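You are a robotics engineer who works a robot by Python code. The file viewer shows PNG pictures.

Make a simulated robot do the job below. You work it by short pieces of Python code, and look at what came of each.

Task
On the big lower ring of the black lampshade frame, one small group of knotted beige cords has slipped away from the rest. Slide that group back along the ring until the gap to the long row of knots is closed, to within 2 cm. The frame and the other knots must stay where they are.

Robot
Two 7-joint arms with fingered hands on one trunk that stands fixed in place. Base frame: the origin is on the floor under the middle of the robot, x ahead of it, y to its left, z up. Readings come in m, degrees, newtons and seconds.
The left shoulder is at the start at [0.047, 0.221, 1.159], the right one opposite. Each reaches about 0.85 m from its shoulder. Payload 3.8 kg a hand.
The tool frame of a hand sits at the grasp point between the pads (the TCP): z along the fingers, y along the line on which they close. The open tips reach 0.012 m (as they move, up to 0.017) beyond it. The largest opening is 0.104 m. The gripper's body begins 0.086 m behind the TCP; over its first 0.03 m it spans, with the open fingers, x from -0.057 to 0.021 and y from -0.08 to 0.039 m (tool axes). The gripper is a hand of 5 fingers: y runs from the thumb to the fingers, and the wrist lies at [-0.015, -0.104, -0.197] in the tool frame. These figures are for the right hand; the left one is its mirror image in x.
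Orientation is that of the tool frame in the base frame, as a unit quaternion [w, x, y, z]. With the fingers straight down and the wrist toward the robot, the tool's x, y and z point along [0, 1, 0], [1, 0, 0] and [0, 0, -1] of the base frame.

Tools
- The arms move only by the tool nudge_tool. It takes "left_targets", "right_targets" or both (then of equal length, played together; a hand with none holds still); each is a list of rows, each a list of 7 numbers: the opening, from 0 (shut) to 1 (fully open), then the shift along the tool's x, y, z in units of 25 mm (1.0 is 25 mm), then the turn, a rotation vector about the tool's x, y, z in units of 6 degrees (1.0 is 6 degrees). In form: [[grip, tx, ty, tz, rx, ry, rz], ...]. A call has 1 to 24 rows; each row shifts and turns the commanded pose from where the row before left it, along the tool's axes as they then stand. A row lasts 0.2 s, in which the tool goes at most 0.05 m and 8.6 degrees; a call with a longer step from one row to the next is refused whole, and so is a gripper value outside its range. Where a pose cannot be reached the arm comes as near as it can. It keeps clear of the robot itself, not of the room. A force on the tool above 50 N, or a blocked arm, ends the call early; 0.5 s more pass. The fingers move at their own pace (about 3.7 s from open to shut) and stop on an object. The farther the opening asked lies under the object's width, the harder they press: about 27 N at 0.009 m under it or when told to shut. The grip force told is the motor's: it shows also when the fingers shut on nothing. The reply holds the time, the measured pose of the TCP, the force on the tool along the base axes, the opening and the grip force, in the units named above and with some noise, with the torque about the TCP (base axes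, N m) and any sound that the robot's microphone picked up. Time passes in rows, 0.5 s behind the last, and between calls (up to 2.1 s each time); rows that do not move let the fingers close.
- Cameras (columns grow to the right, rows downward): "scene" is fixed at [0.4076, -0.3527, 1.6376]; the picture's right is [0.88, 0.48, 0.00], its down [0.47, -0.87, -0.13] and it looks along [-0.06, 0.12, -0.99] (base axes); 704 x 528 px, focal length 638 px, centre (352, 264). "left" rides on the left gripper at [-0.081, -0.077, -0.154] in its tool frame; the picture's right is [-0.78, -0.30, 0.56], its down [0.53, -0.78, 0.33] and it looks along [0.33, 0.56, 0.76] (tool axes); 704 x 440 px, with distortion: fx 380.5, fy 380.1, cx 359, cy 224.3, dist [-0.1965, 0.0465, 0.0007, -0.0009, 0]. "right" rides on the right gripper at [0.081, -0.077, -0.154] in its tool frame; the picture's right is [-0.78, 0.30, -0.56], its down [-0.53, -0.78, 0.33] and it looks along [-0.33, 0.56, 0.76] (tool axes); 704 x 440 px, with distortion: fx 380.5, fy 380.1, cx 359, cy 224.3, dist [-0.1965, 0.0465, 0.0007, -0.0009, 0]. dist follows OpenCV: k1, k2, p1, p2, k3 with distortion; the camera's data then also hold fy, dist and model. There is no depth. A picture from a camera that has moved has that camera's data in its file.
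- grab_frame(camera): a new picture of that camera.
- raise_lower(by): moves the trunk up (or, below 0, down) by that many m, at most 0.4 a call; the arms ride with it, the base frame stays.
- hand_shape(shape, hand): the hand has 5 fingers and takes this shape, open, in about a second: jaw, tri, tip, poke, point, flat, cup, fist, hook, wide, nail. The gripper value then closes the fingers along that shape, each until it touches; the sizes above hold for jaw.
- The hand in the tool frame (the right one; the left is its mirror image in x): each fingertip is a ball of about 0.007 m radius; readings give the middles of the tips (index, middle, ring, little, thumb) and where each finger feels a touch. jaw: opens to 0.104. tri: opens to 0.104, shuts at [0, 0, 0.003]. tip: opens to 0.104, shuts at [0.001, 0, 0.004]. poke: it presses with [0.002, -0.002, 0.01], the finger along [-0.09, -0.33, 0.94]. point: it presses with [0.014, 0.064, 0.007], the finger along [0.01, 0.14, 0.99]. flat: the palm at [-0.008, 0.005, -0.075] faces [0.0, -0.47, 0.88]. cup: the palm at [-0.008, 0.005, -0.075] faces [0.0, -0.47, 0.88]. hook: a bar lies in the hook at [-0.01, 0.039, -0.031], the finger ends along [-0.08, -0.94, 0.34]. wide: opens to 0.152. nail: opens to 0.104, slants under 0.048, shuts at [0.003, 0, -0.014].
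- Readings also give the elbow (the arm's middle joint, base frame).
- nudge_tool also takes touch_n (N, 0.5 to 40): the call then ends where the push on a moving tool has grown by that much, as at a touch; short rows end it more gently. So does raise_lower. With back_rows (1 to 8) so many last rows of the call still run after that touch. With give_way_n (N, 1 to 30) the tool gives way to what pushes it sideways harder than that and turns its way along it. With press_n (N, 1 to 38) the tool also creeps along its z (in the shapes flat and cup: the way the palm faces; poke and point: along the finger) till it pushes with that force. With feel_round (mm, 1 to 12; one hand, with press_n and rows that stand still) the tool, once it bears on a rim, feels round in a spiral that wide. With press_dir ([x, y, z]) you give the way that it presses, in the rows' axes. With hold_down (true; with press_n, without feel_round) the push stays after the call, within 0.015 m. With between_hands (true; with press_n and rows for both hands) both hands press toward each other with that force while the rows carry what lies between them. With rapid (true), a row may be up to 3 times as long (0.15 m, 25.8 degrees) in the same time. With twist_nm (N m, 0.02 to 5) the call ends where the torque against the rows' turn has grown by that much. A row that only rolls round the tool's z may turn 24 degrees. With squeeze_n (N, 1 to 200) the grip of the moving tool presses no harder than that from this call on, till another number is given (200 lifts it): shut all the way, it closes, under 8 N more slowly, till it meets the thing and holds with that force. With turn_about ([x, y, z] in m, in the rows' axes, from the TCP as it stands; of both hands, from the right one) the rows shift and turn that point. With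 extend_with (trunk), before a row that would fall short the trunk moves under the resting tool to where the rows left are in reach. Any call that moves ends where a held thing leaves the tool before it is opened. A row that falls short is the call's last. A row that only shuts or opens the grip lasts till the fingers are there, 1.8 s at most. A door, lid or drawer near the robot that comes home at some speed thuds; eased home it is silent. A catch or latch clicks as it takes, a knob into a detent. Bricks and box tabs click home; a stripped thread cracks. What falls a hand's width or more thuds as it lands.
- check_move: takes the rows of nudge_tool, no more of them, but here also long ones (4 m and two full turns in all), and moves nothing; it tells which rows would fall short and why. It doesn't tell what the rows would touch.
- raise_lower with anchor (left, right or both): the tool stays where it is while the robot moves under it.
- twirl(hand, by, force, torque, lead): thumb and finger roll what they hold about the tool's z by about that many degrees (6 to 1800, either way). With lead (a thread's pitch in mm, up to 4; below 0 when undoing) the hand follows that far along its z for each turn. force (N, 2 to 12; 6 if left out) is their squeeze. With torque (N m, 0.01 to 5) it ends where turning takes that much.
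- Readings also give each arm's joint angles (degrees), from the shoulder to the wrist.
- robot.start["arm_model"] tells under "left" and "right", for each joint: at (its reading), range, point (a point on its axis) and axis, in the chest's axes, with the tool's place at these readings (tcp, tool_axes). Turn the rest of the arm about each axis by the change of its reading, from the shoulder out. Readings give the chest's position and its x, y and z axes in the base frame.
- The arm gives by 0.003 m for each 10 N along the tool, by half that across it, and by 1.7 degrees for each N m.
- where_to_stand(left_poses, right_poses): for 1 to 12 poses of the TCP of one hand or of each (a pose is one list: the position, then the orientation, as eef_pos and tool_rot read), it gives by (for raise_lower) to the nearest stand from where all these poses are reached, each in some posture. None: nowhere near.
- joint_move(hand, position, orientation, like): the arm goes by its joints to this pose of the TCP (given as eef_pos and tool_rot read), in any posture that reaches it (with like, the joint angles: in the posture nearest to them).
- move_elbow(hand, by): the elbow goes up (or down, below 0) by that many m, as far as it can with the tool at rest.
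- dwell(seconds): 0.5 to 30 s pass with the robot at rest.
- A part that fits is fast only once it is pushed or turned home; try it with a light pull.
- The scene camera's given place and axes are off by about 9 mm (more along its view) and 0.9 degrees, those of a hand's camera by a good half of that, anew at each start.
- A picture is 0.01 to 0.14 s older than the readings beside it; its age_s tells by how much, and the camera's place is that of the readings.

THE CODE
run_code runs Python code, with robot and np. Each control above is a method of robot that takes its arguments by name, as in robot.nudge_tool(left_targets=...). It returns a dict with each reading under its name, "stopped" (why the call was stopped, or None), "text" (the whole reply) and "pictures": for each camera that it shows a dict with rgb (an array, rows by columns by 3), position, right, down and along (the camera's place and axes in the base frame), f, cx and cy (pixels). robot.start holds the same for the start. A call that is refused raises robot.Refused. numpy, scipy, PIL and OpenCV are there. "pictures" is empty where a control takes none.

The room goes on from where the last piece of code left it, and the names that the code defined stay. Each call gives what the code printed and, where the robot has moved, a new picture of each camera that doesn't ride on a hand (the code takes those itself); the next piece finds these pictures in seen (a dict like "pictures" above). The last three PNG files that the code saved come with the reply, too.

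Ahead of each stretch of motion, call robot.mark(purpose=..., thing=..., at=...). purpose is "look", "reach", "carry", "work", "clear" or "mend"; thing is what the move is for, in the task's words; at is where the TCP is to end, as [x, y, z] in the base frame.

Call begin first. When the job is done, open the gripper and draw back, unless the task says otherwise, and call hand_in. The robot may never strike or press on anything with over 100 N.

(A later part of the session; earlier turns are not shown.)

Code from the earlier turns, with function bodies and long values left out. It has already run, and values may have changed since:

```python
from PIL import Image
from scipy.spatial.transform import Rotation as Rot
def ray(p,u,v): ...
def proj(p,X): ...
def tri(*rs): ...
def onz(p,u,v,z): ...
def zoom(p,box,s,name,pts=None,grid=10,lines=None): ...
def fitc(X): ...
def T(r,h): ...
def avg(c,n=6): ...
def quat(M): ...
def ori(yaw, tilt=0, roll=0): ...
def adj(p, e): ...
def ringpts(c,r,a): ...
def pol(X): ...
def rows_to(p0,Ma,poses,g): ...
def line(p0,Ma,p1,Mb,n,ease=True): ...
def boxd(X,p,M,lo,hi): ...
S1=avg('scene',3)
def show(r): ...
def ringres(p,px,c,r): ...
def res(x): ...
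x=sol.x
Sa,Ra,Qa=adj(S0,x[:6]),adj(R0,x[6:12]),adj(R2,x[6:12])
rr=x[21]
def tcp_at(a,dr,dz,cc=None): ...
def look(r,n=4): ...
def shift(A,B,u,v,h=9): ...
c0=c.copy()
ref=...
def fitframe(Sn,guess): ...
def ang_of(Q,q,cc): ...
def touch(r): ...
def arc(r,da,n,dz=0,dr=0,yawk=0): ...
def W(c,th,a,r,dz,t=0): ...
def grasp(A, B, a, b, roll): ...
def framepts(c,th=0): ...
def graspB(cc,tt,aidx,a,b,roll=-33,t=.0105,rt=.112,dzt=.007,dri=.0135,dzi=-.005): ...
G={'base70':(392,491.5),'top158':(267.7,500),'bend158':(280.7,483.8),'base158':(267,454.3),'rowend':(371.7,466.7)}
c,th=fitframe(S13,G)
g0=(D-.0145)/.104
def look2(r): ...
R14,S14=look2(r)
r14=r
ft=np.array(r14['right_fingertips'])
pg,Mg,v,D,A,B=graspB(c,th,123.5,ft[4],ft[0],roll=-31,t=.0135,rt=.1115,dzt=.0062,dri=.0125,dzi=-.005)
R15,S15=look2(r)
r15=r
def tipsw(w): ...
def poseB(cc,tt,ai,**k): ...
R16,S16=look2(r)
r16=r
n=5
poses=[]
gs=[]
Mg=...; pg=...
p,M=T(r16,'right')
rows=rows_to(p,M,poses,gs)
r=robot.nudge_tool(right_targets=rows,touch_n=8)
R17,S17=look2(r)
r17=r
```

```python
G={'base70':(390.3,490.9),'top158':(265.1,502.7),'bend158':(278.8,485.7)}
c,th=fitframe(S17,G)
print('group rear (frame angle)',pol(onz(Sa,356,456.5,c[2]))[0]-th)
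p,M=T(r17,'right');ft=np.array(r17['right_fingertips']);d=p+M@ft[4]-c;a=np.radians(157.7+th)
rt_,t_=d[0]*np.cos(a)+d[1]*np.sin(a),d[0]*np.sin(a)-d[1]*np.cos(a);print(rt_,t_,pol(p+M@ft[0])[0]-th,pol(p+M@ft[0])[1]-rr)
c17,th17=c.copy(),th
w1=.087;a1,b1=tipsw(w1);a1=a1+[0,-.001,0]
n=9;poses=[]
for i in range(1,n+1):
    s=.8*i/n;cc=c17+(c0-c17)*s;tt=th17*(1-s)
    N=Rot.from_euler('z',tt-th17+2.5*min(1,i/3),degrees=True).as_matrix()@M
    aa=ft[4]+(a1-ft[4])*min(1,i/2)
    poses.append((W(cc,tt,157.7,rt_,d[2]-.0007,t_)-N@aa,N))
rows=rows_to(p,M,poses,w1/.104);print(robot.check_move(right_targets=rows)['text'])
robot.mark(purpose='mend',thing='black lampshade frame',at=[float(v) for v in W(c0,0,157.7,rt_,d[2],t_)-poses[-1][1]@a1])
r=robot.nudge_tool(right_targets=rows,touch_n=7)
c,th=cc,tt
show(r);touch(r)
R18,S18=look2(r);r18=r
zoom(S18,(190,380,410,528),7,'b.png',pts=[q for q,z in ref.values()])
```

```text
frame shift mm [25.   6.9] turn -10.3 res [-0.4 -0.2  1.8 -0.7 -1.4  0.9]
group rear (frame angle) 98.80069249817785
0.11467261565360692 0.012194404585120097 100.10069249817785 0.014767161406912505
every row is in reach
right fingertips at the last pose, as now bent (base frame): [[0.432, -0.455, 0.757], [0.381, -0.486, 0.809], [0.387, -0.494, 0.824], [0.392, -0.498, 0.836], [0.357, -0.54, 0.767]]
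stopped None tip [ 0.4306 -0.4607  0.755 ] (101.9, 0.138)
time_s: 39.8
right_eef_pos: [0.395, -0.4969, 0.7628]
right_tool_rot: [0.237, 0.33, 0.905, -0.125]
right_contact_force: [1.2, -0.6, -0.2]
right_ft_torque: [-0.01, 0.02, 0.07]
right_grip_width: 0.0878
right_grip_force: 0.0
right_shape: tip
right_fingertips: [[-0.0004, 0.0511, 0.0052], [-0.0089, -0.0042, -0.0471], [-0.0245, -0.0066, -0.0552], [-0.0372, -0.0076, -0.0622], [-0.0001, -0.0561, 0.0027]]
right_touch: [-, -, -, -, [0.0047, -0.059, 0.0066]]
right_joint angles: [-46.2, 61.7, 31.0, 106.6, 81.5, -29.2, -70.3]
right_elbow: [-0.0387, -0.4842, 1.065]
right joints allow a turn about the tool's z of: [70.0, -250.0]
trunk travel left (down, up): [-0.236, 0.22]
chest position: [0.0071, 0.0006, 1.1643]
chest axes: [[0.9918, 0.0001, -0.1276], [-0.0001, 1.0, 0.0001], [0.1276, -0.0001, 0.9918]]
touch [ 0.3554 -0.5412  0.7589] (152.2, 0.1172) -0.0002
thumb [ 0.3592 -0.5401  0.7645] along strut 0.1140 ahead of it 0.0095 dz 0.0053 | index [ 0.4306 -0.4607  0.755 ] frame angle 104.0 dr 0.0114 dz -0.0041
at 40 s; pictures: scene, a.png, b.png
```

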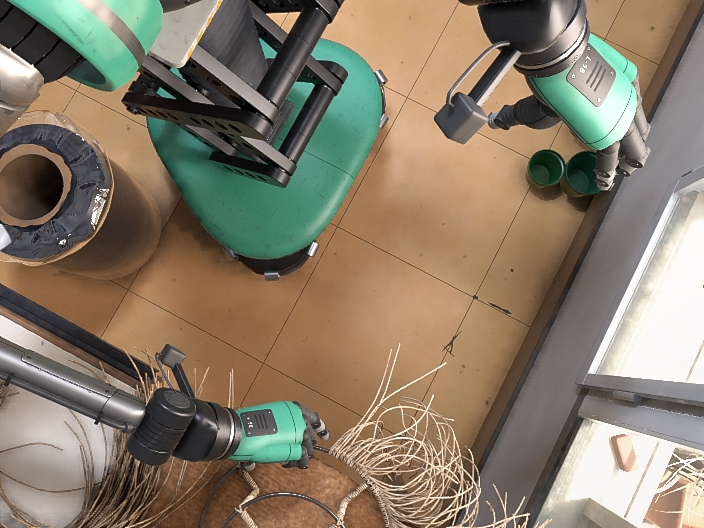

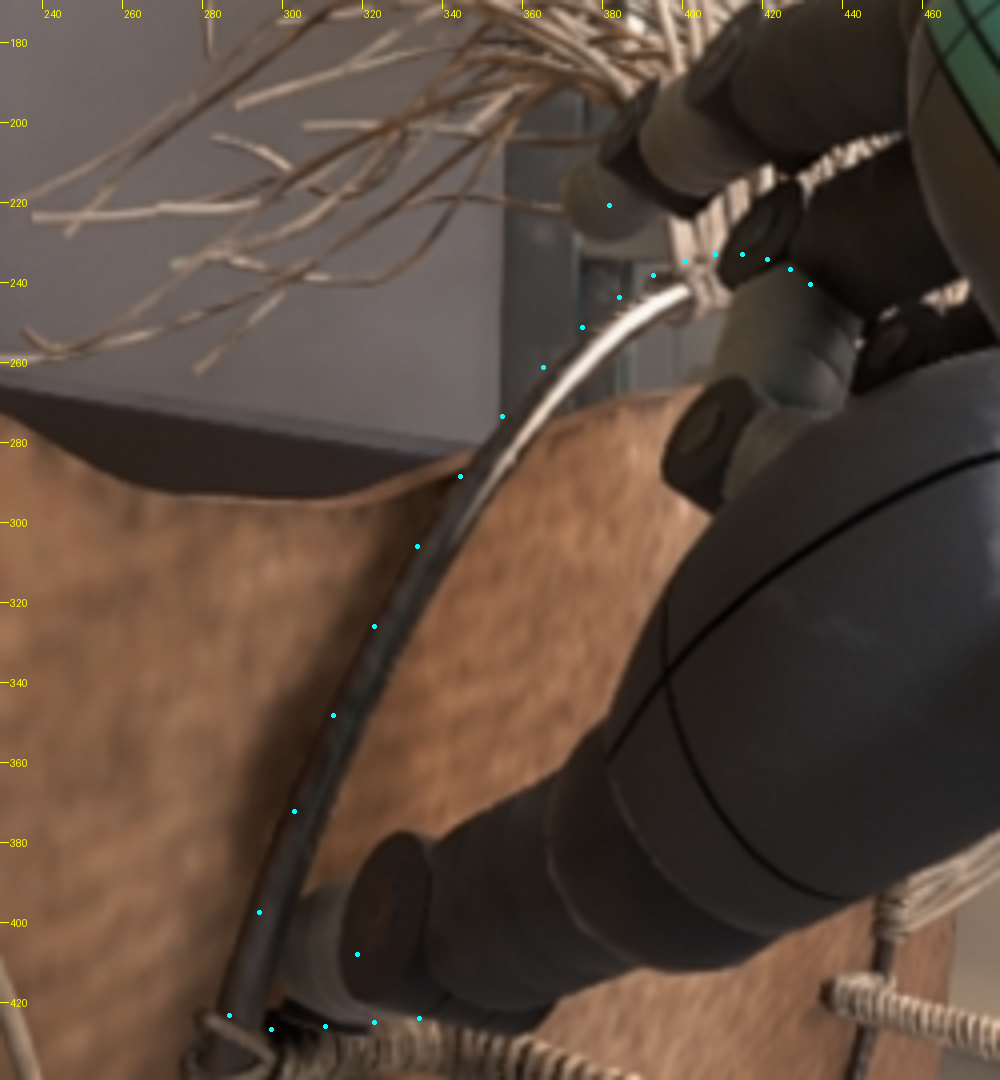

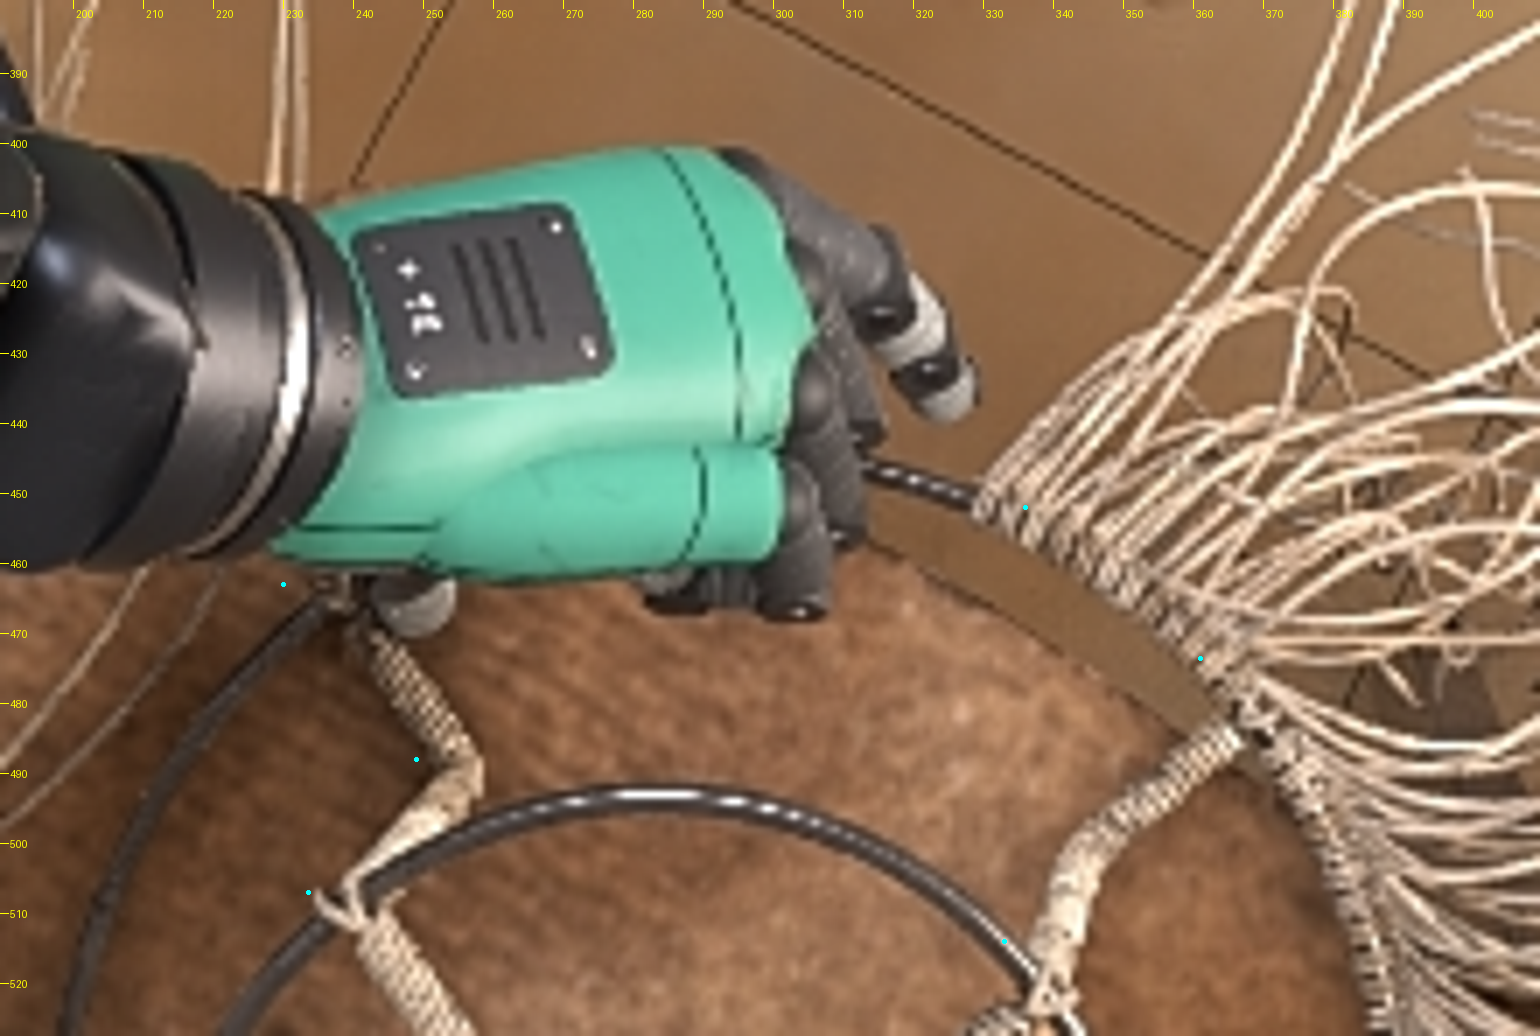

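```python
G={'top70':(340,522),'base70':(368.5,482.5),'top158':(239,509),'bend158':(255,490.5)}
c,th=fitframe(S18,G)
d=W(c0,0,157.7,.118,0)-W(c,th,157.7,.118,0);print(d)
a=np.radians(157.7);d=d+.0015*np.array([np.cos(a),np.sin(a),0])
p,M=T(r18,'right');ft=np.array(r18['right_fingertips'])
N=Rot.from_euler('z',-th*.7,degrees=True).as_matrix()@M
r=robot.nudge_tool(right_targets=rows_to(p,M,line(p,M,p+M@ft[4]+d-N@ft[4],N,4),w1/.104),touch_n=7)
c,th=c0.copy(),0
show(r);touch(r)
R19,S19=look2(r);r19=r
zoom(S19,(190,380,410,528),7,'b.png',pts=[q for q,z in ref.values()])
```

```text
frame shift mm [ 6.9 -2.8] turn -2.76 res [ 0.3  0.1 -0.   0.   0.2  0.  -0.5 -0.1]
[-0.00922502 -0.00243595  0.        ]
stopped None tip [ 0.4191 -0.4606  0.7554] (104.3, 0.141)
time_s: 41.2
right_eef_pos: [0.3848, -0.4979, 0.7635]
right_tool_rot: [0.241, 0.313, 0.91, -0.125]
right_contact_force: [3.5, 0.9, 3.1]
right_ft_torque: [-0.12, 0.11, 0.08]
right_grip_width: 0.0866
right_grip_force: 0.1
right_shape: tip
right_fingertips: [[-0.0004, 0.0511, 0.0052], [-0.0089, -0.0042, -0.0471], [-0.0245, -0.0066, -0.0552], [-0.0372, -0.0076, -0.0622], [-0.0015, -0.0495, 0.003]]
right_touch: [-, -, -, -, [0.0021, -0.0503, 0.0075]]
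right_joint angles: [-48.1, 59.4, 33.4, 107.5, 84.3, -30.8, -76.0]
right_elbow: [-0.0482, -0.4811, 1.0616]
right joints allow a turn about the tool's z of: [70.0, -250.0]
trunk travel left (down, up): [-0.236, 0.22]
chest position: [0.0073, 0.0008, 1.1643]
chest axes: [[0.9918, 0.0001, -0.1277], [-0.0001, 1.0, -0.0001], [0.1277, 0.0001, 0.9918]]
touch [ 0.3544 -0.5385  0.7599] (149.5, 0.1157) 0.0008
thumb [ 0.3557 -0.5381  0.7655] along strut 0.1134 ahead of it 0.0174 dz 0.0064 | index [ 0.4191 -0.4606  0.7554] frame angle 104.3 dr 0.0144 dz -0.0038
at 41 s; pictures: scene, a.png, b.png
```

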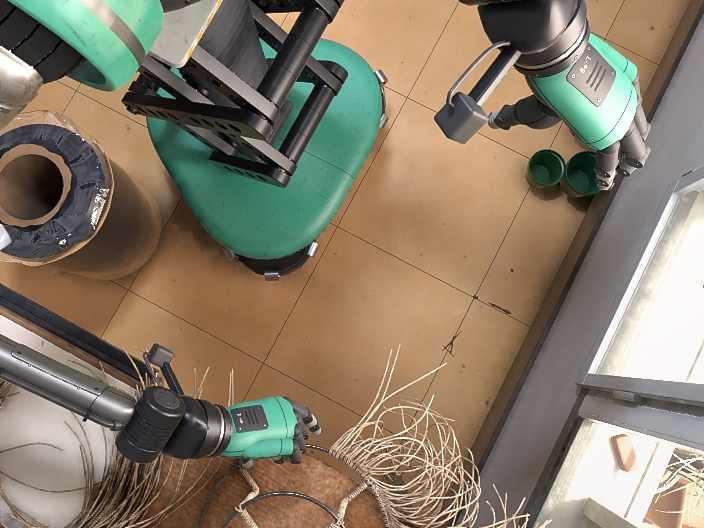

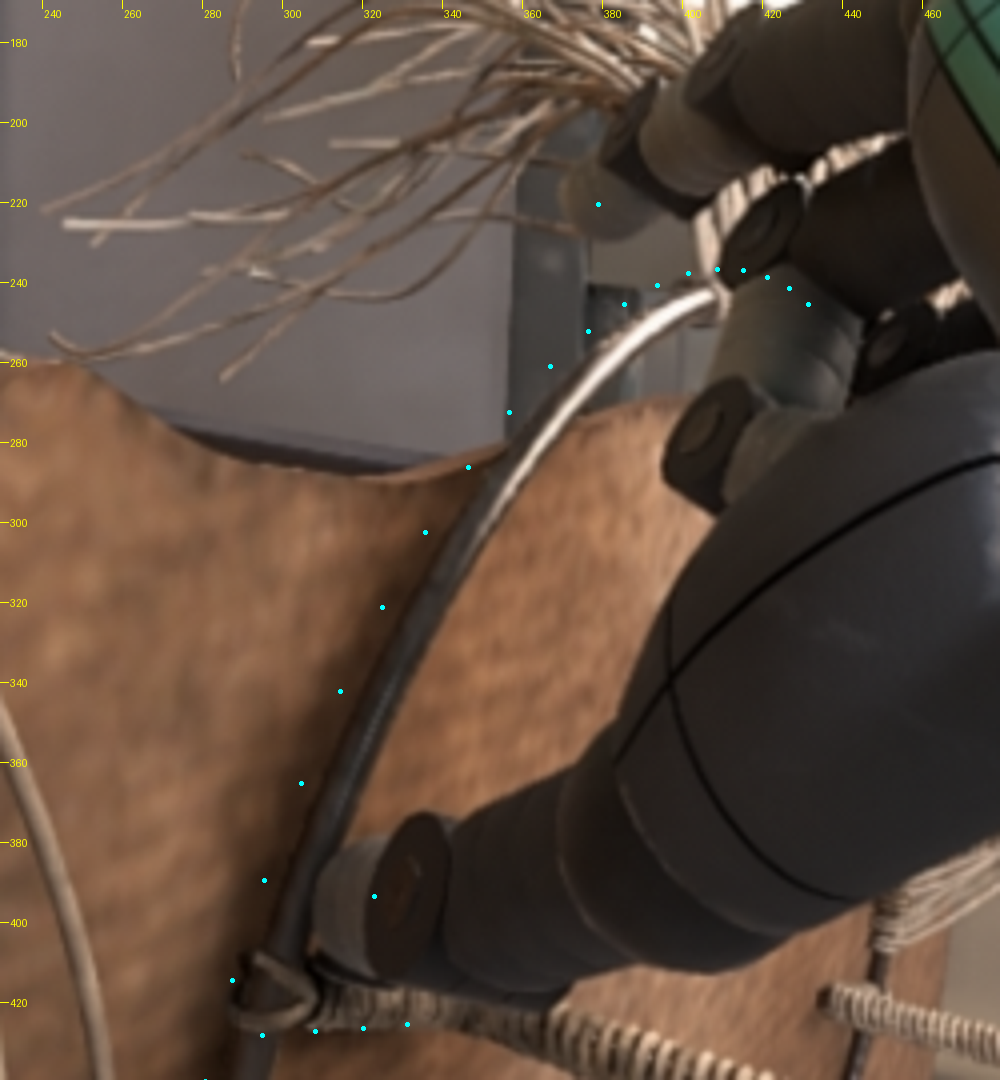

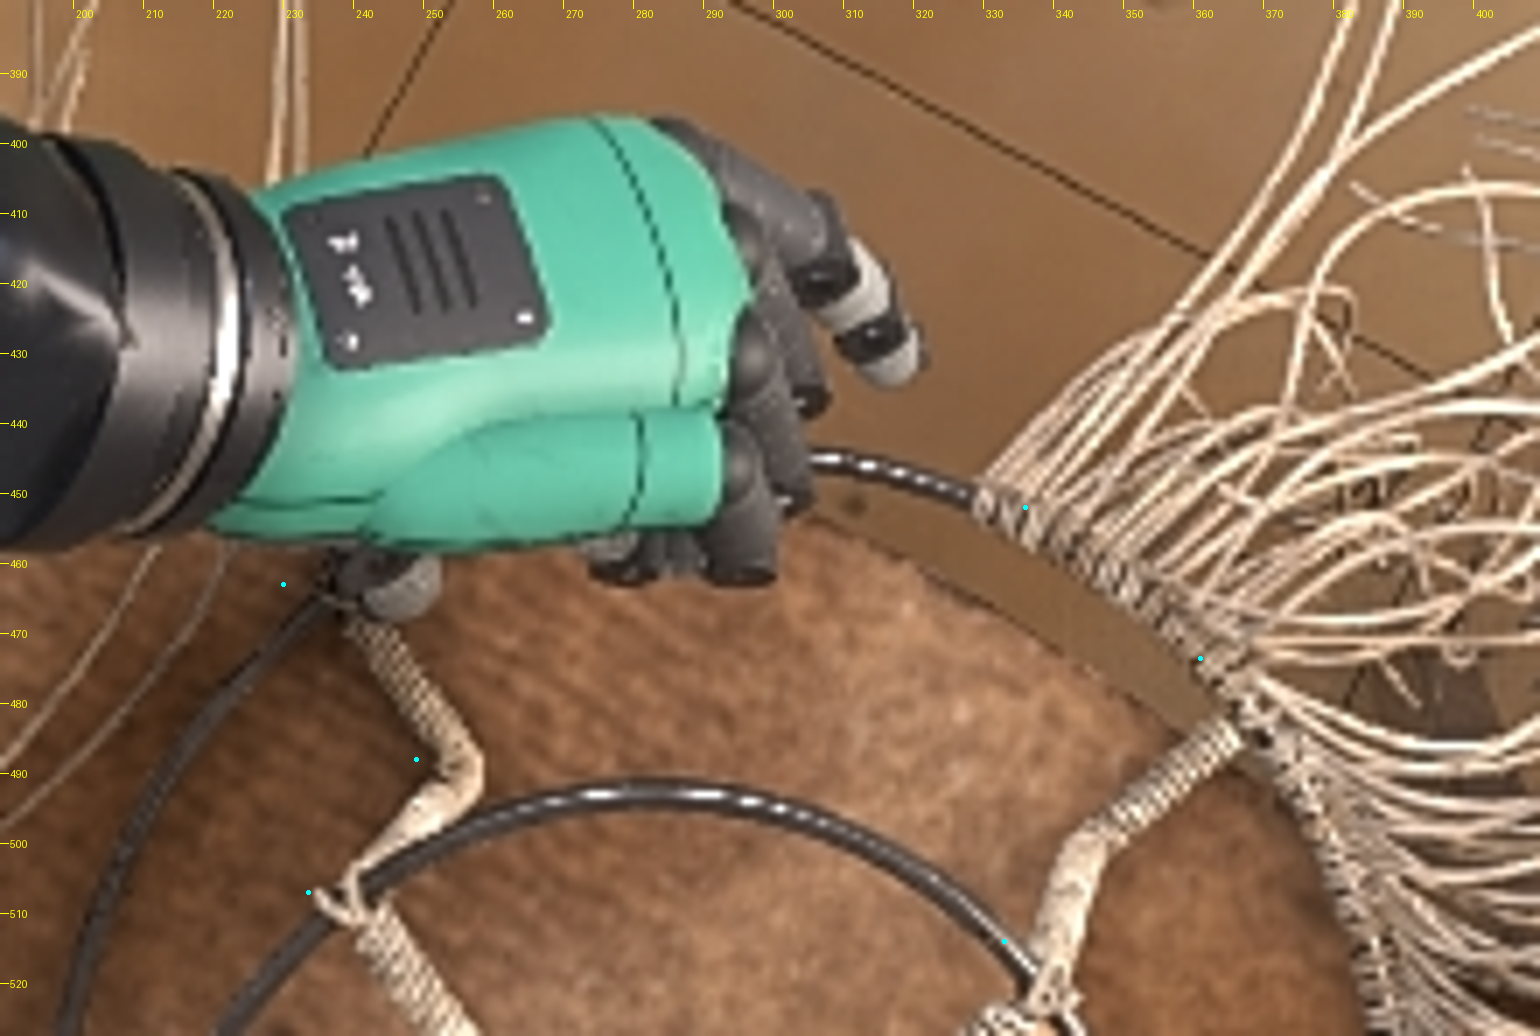

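```python
p,M=T(r19,'right');d=np.array([-.0036,-.0014,-.0003])
r=robot.nudge_tool(right_targets=rows_to(p,M,line(p,M,p+d,M,2),w1/.104),touch_n=6)
show(r);touch(r)
R20,S20=look2(r);r20=r
zoom(S20,(190,380,410,528),7,'b.png',pts=[q for q,z in ref.values()])
```

```text
stopped None tip [ 0.4148 -0.4605  0.7557] (106.0, 0.1422)
time_s: 42.1
right_eef_pos: [0.3804, -0.4977, 0.7639]
right_tool_rot: [0.241, 0.314, 0.91, -0.126]
right_contact_force: [2.9, 0.5, 4.4]
right_ft_torque: [-0.17, 0.11, 0.11]
right_grip_width: 0.0856
right_grip_force: 0.1
right_shape: tip
right_fingertips: [[-0.0004, 0.0511, 0.0052], [-0.0089, -0.0042, -0.0471], [-0.0245, -0.0066, -0.0552], [-0.0372, -0.0076, -0.0622], [0.0012, -0.0522, 0.0031]]
right_touch: [-, -, -, -, [0.0045, -0.0531, 0.0061]]
right_joint angles: [-48.6, 58.7, 34.1, 107.8, 84.3, -31.2, -76.5]
right_elbow: [-0.0545, -0.4803, 1.0628]
right joints allow a turn about the tool's z of: [70.0, -250.0]
trunk travel left (down, up): [-0.236, 0.22]
chest position: [0.0075, 0.0001, 1.1649]
chest axes: [[0.9918, 0.0, -0.1275], [0.0, 1.0, -0.0004], [0.1275, 0.0004, 0.9918]]
touch [ 0.346  -0.5387  0.7605] (151.6, 0.1229) 0.0014
thumb [ 0.3477 -0.5385  0.7647] along strut 0.1207 ahead of it 0.0139 dz 0.0056 | index [ 0.4148 -0.4605  0.7557] frame angle 106.0 dr 0.0156 dz -0.0034
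at 42 s; pictures: scene, a.png, b.png
```

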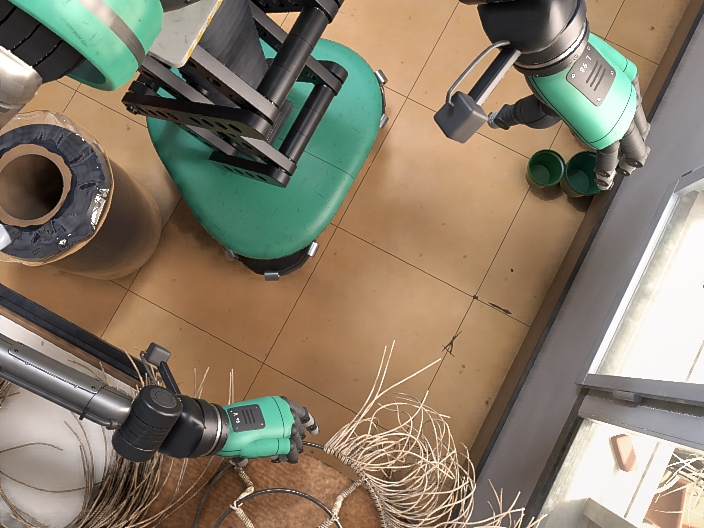

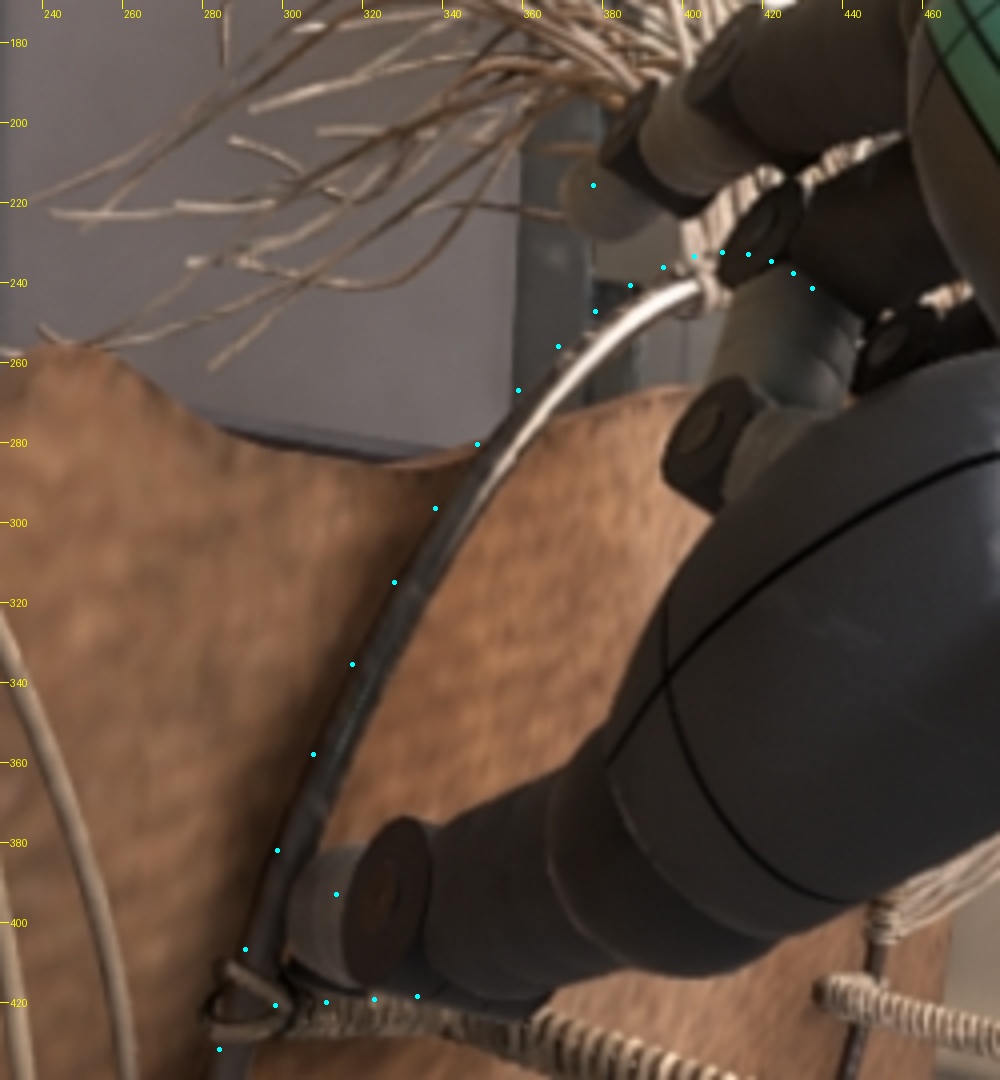

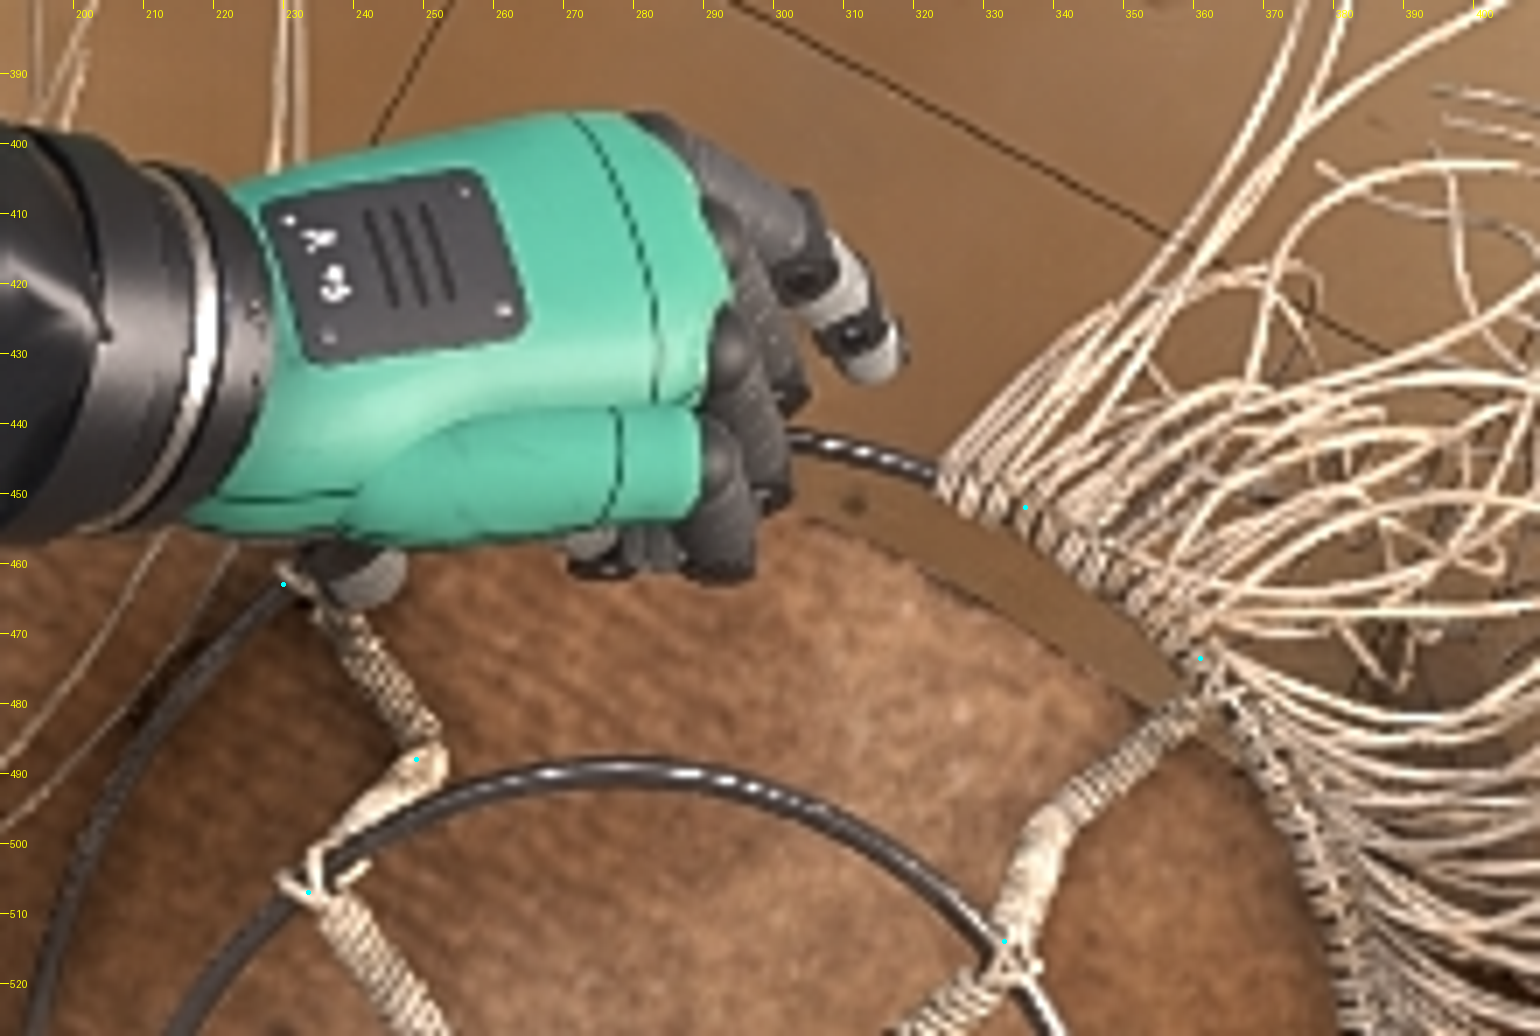

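```python
G={'top70':(334,517.5),'base70':(362.5,477.5),'top158':(233.5,506),'bend158':(249.5,487.5)}
c,th=fitframe(S20,G);F=framepts(c,th)
p,M=T(r20,'right')
offs=[(.003,.0007,.0003),(.0055,.0015,.002),(.006,.0025,.007),(.004,.005,.015),(-.001,.012,.026),(-.009,.024,.042),(-.018,.04,.062),(-.026,.056,.085),(-.032,.07,.107),(-.036,.079,.124),(-.037,.082,.131)]
poses=[(p+np.array(o),M) for o in offs];gs=[w1/.104]*5+[1]*6
cl=[boxd(F,q,N,[-.058,-.02,-.129],[.023,.041,-.04])[0] for q,N in poses];print(np.round(cl,3))
rows=rows_to(p,M,poses,gs);t=robot.check_move(right_targets=rows)['text'];print(t)
if min(cl)>.010 and 'every row' in t:
    robot.mark(purpose='clear',thing='black lampshade frame',at=[float(v) for v in poses[-1][0]])
    r=robot.nudge_tool(right_targets=rows);show(r)
    R21,S21=avg('right'),avg('scene')
    G['base158']=(231,462.5)
    c,th=fitframe(S21,G)
    im=np.vstack([S1['rgb'][400:528,180:440],S21['rgb'][400:528,180:440]]);Image.fromarray(im).resize((1300,1280),Image.BICUBIC).save('b.png')
    Q=adj(R21,x[6:12]);q=proj(Q,ringpts(c,rr,np.array([89.2,98.4,69.7])+th));print(q)
    u,v=q[0].astype(int);zoom(R21,(u-60,v-50,u+60,v+50),10,'c.png',pts=q)
    zoom(R21,(0,0,704,440),2,'a.png',grid=50)
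```

```text
frame shift mm [-0.3 -2. ] turn -2.34 res [ 0.3 -0.2 -0.2  0.1  0.2 -0.1 -0.2  0.1]
[0.027 0.025 0.023 0.022 0.023 0.036 0.059 0.086 0.111 0.13  0.137]
every row is in reach
right fingertips at the last pose, as now bent (base frame): [[0.375, -0.379, 0.888], [0.329, -0.407, 0.94], [0.335, -0.415, 0.956], [0.34, -0.419, 0.968], [0.309, -0.458, 0.896]]
stopped None tip [ 0.3777 -0.3741  0.8884] (108.7, 0.2376)
time_s: 44.8
right_eef_pos: [0.3403, -0.4175, 0.8954]
right_tool_rot: [0.24, 0.317, 0.909, -0.123]
right_contact_force: [0.3, -0.7, -0.3]
right_ft_torque: [0.02, -0.01, -0.01]
right_grip_width: 0.0968
right_grip_force: 0.1
right_shape: tip
right_fingertips: [[0.0005, 0.0576, 0.0031], [-0.0089, -0.0042, -0.0471], [-0.0245, -0.0066, -0.0552], [-0.0372, -0.0076, -0.0622], [-0.0001, -0.0592, 0.0024]]
right_joint angles: [-49.3, 41.8, 54.4, 137.8, 72.1, -57.2, -58.6]
right_elbow: [-0.1138, -0.4345, 1.0351]
right joints allow a turn about the tool's z of: [20.0, -220.0]
trunk travel left (down, up): [-0.236, 0.22]
chest position: [0.0074, -0.0009, 1.1639]
chest axes: [[0.9918, 0.0, -0.1281], [0.0, 1.0, 0.0001], [0.1281, -0.0001, 0.9918]]
frame shift mm [-0.2 -2.1] turn -2.44 res [ 0.2 -0.2  0.1  0.1  0.2  0.2 -0.2  0.3 -0.2 -0.4]
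[[303.00400486 310.33500652]
 [288.80792882 314.88677314]
 [328.34847719 311.88737604]]
at 52 s; pictures: scene, b.png, c.png, a.png
```

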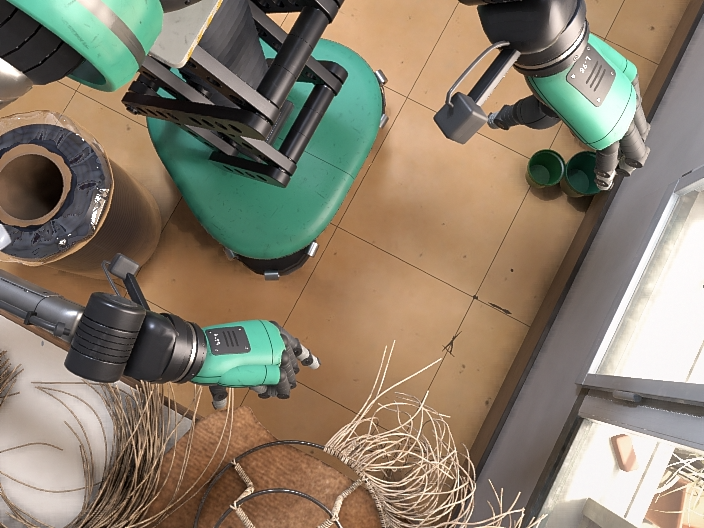

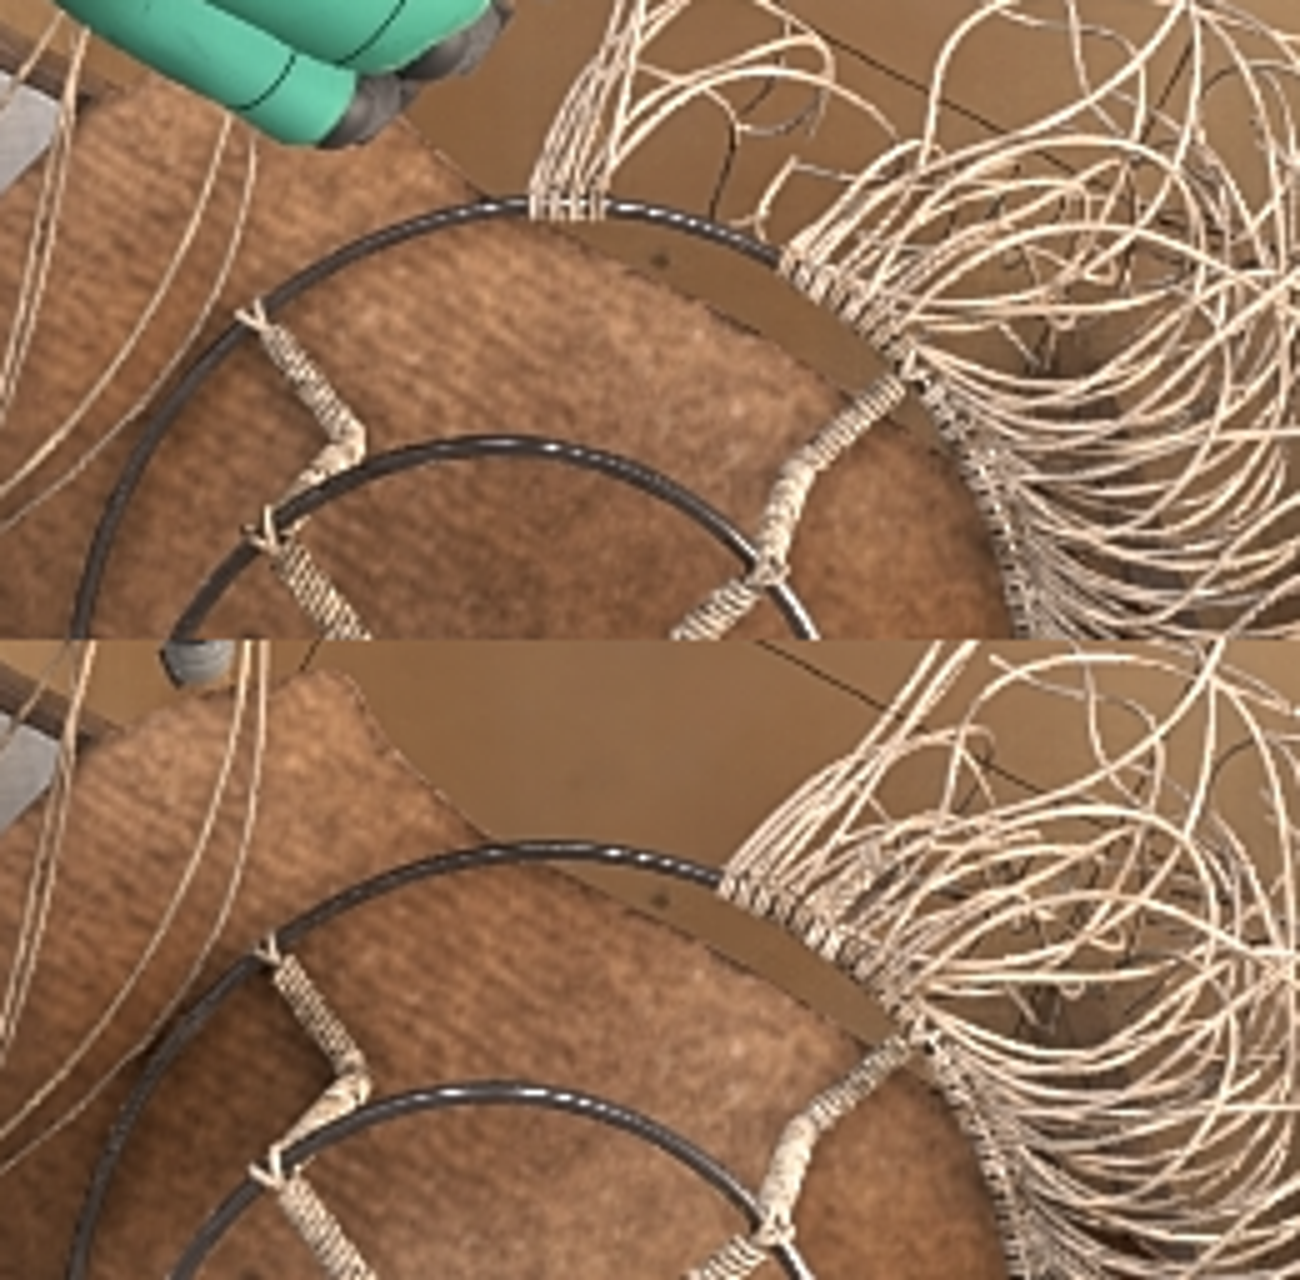

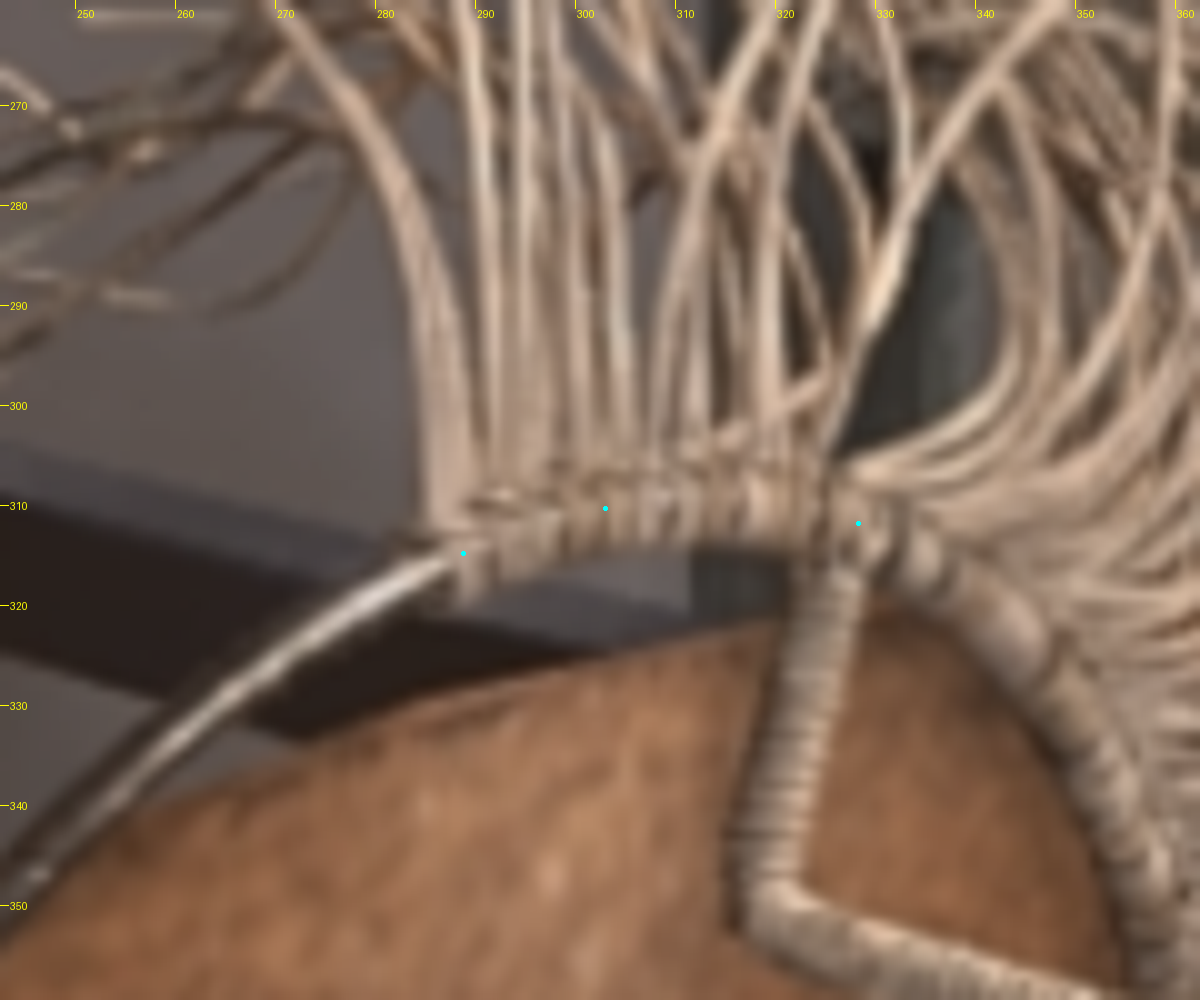

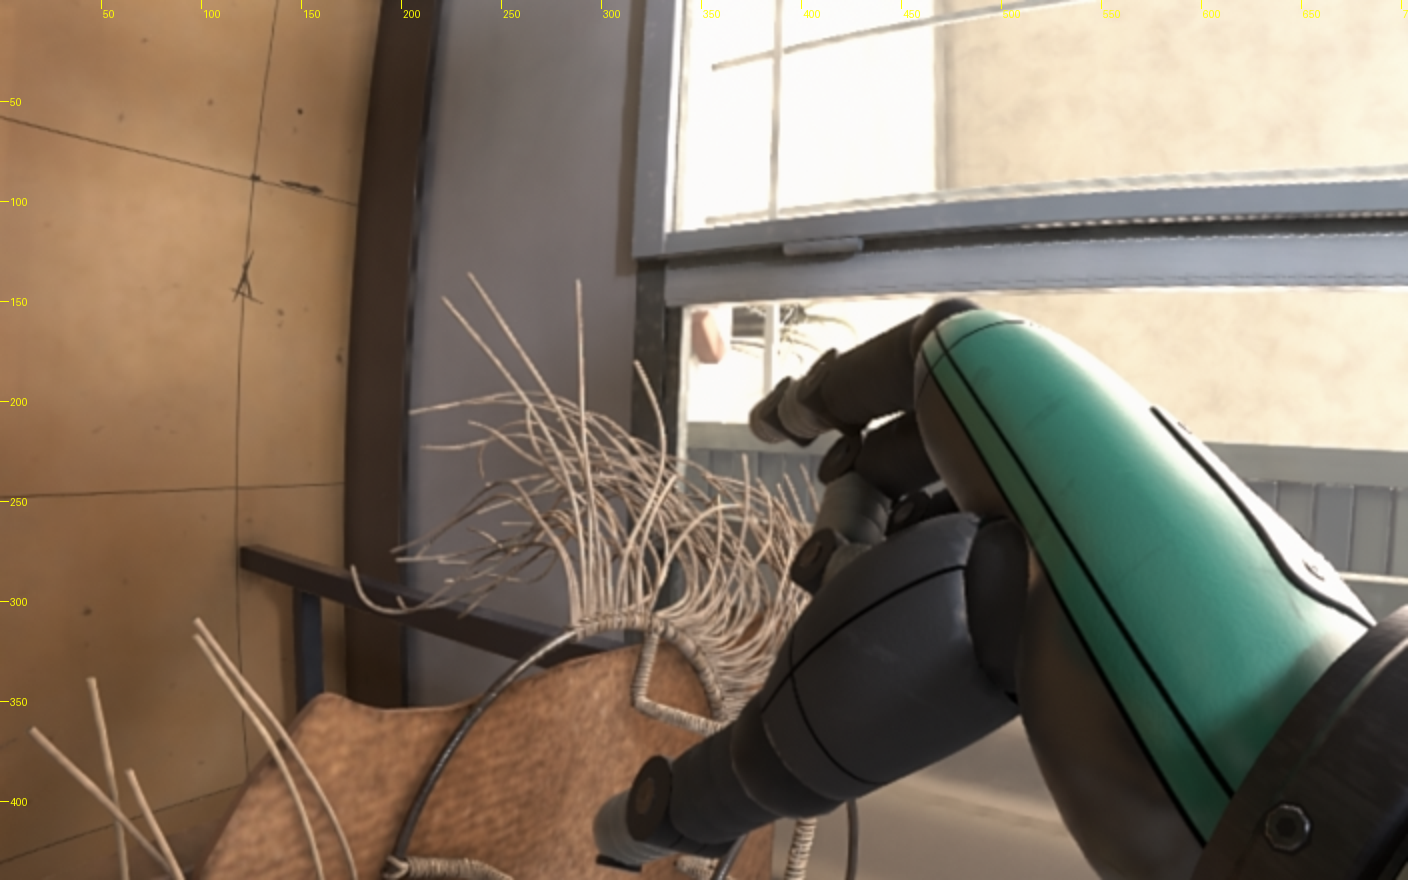

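Request:
hand_in()

```text
Handed in.
```

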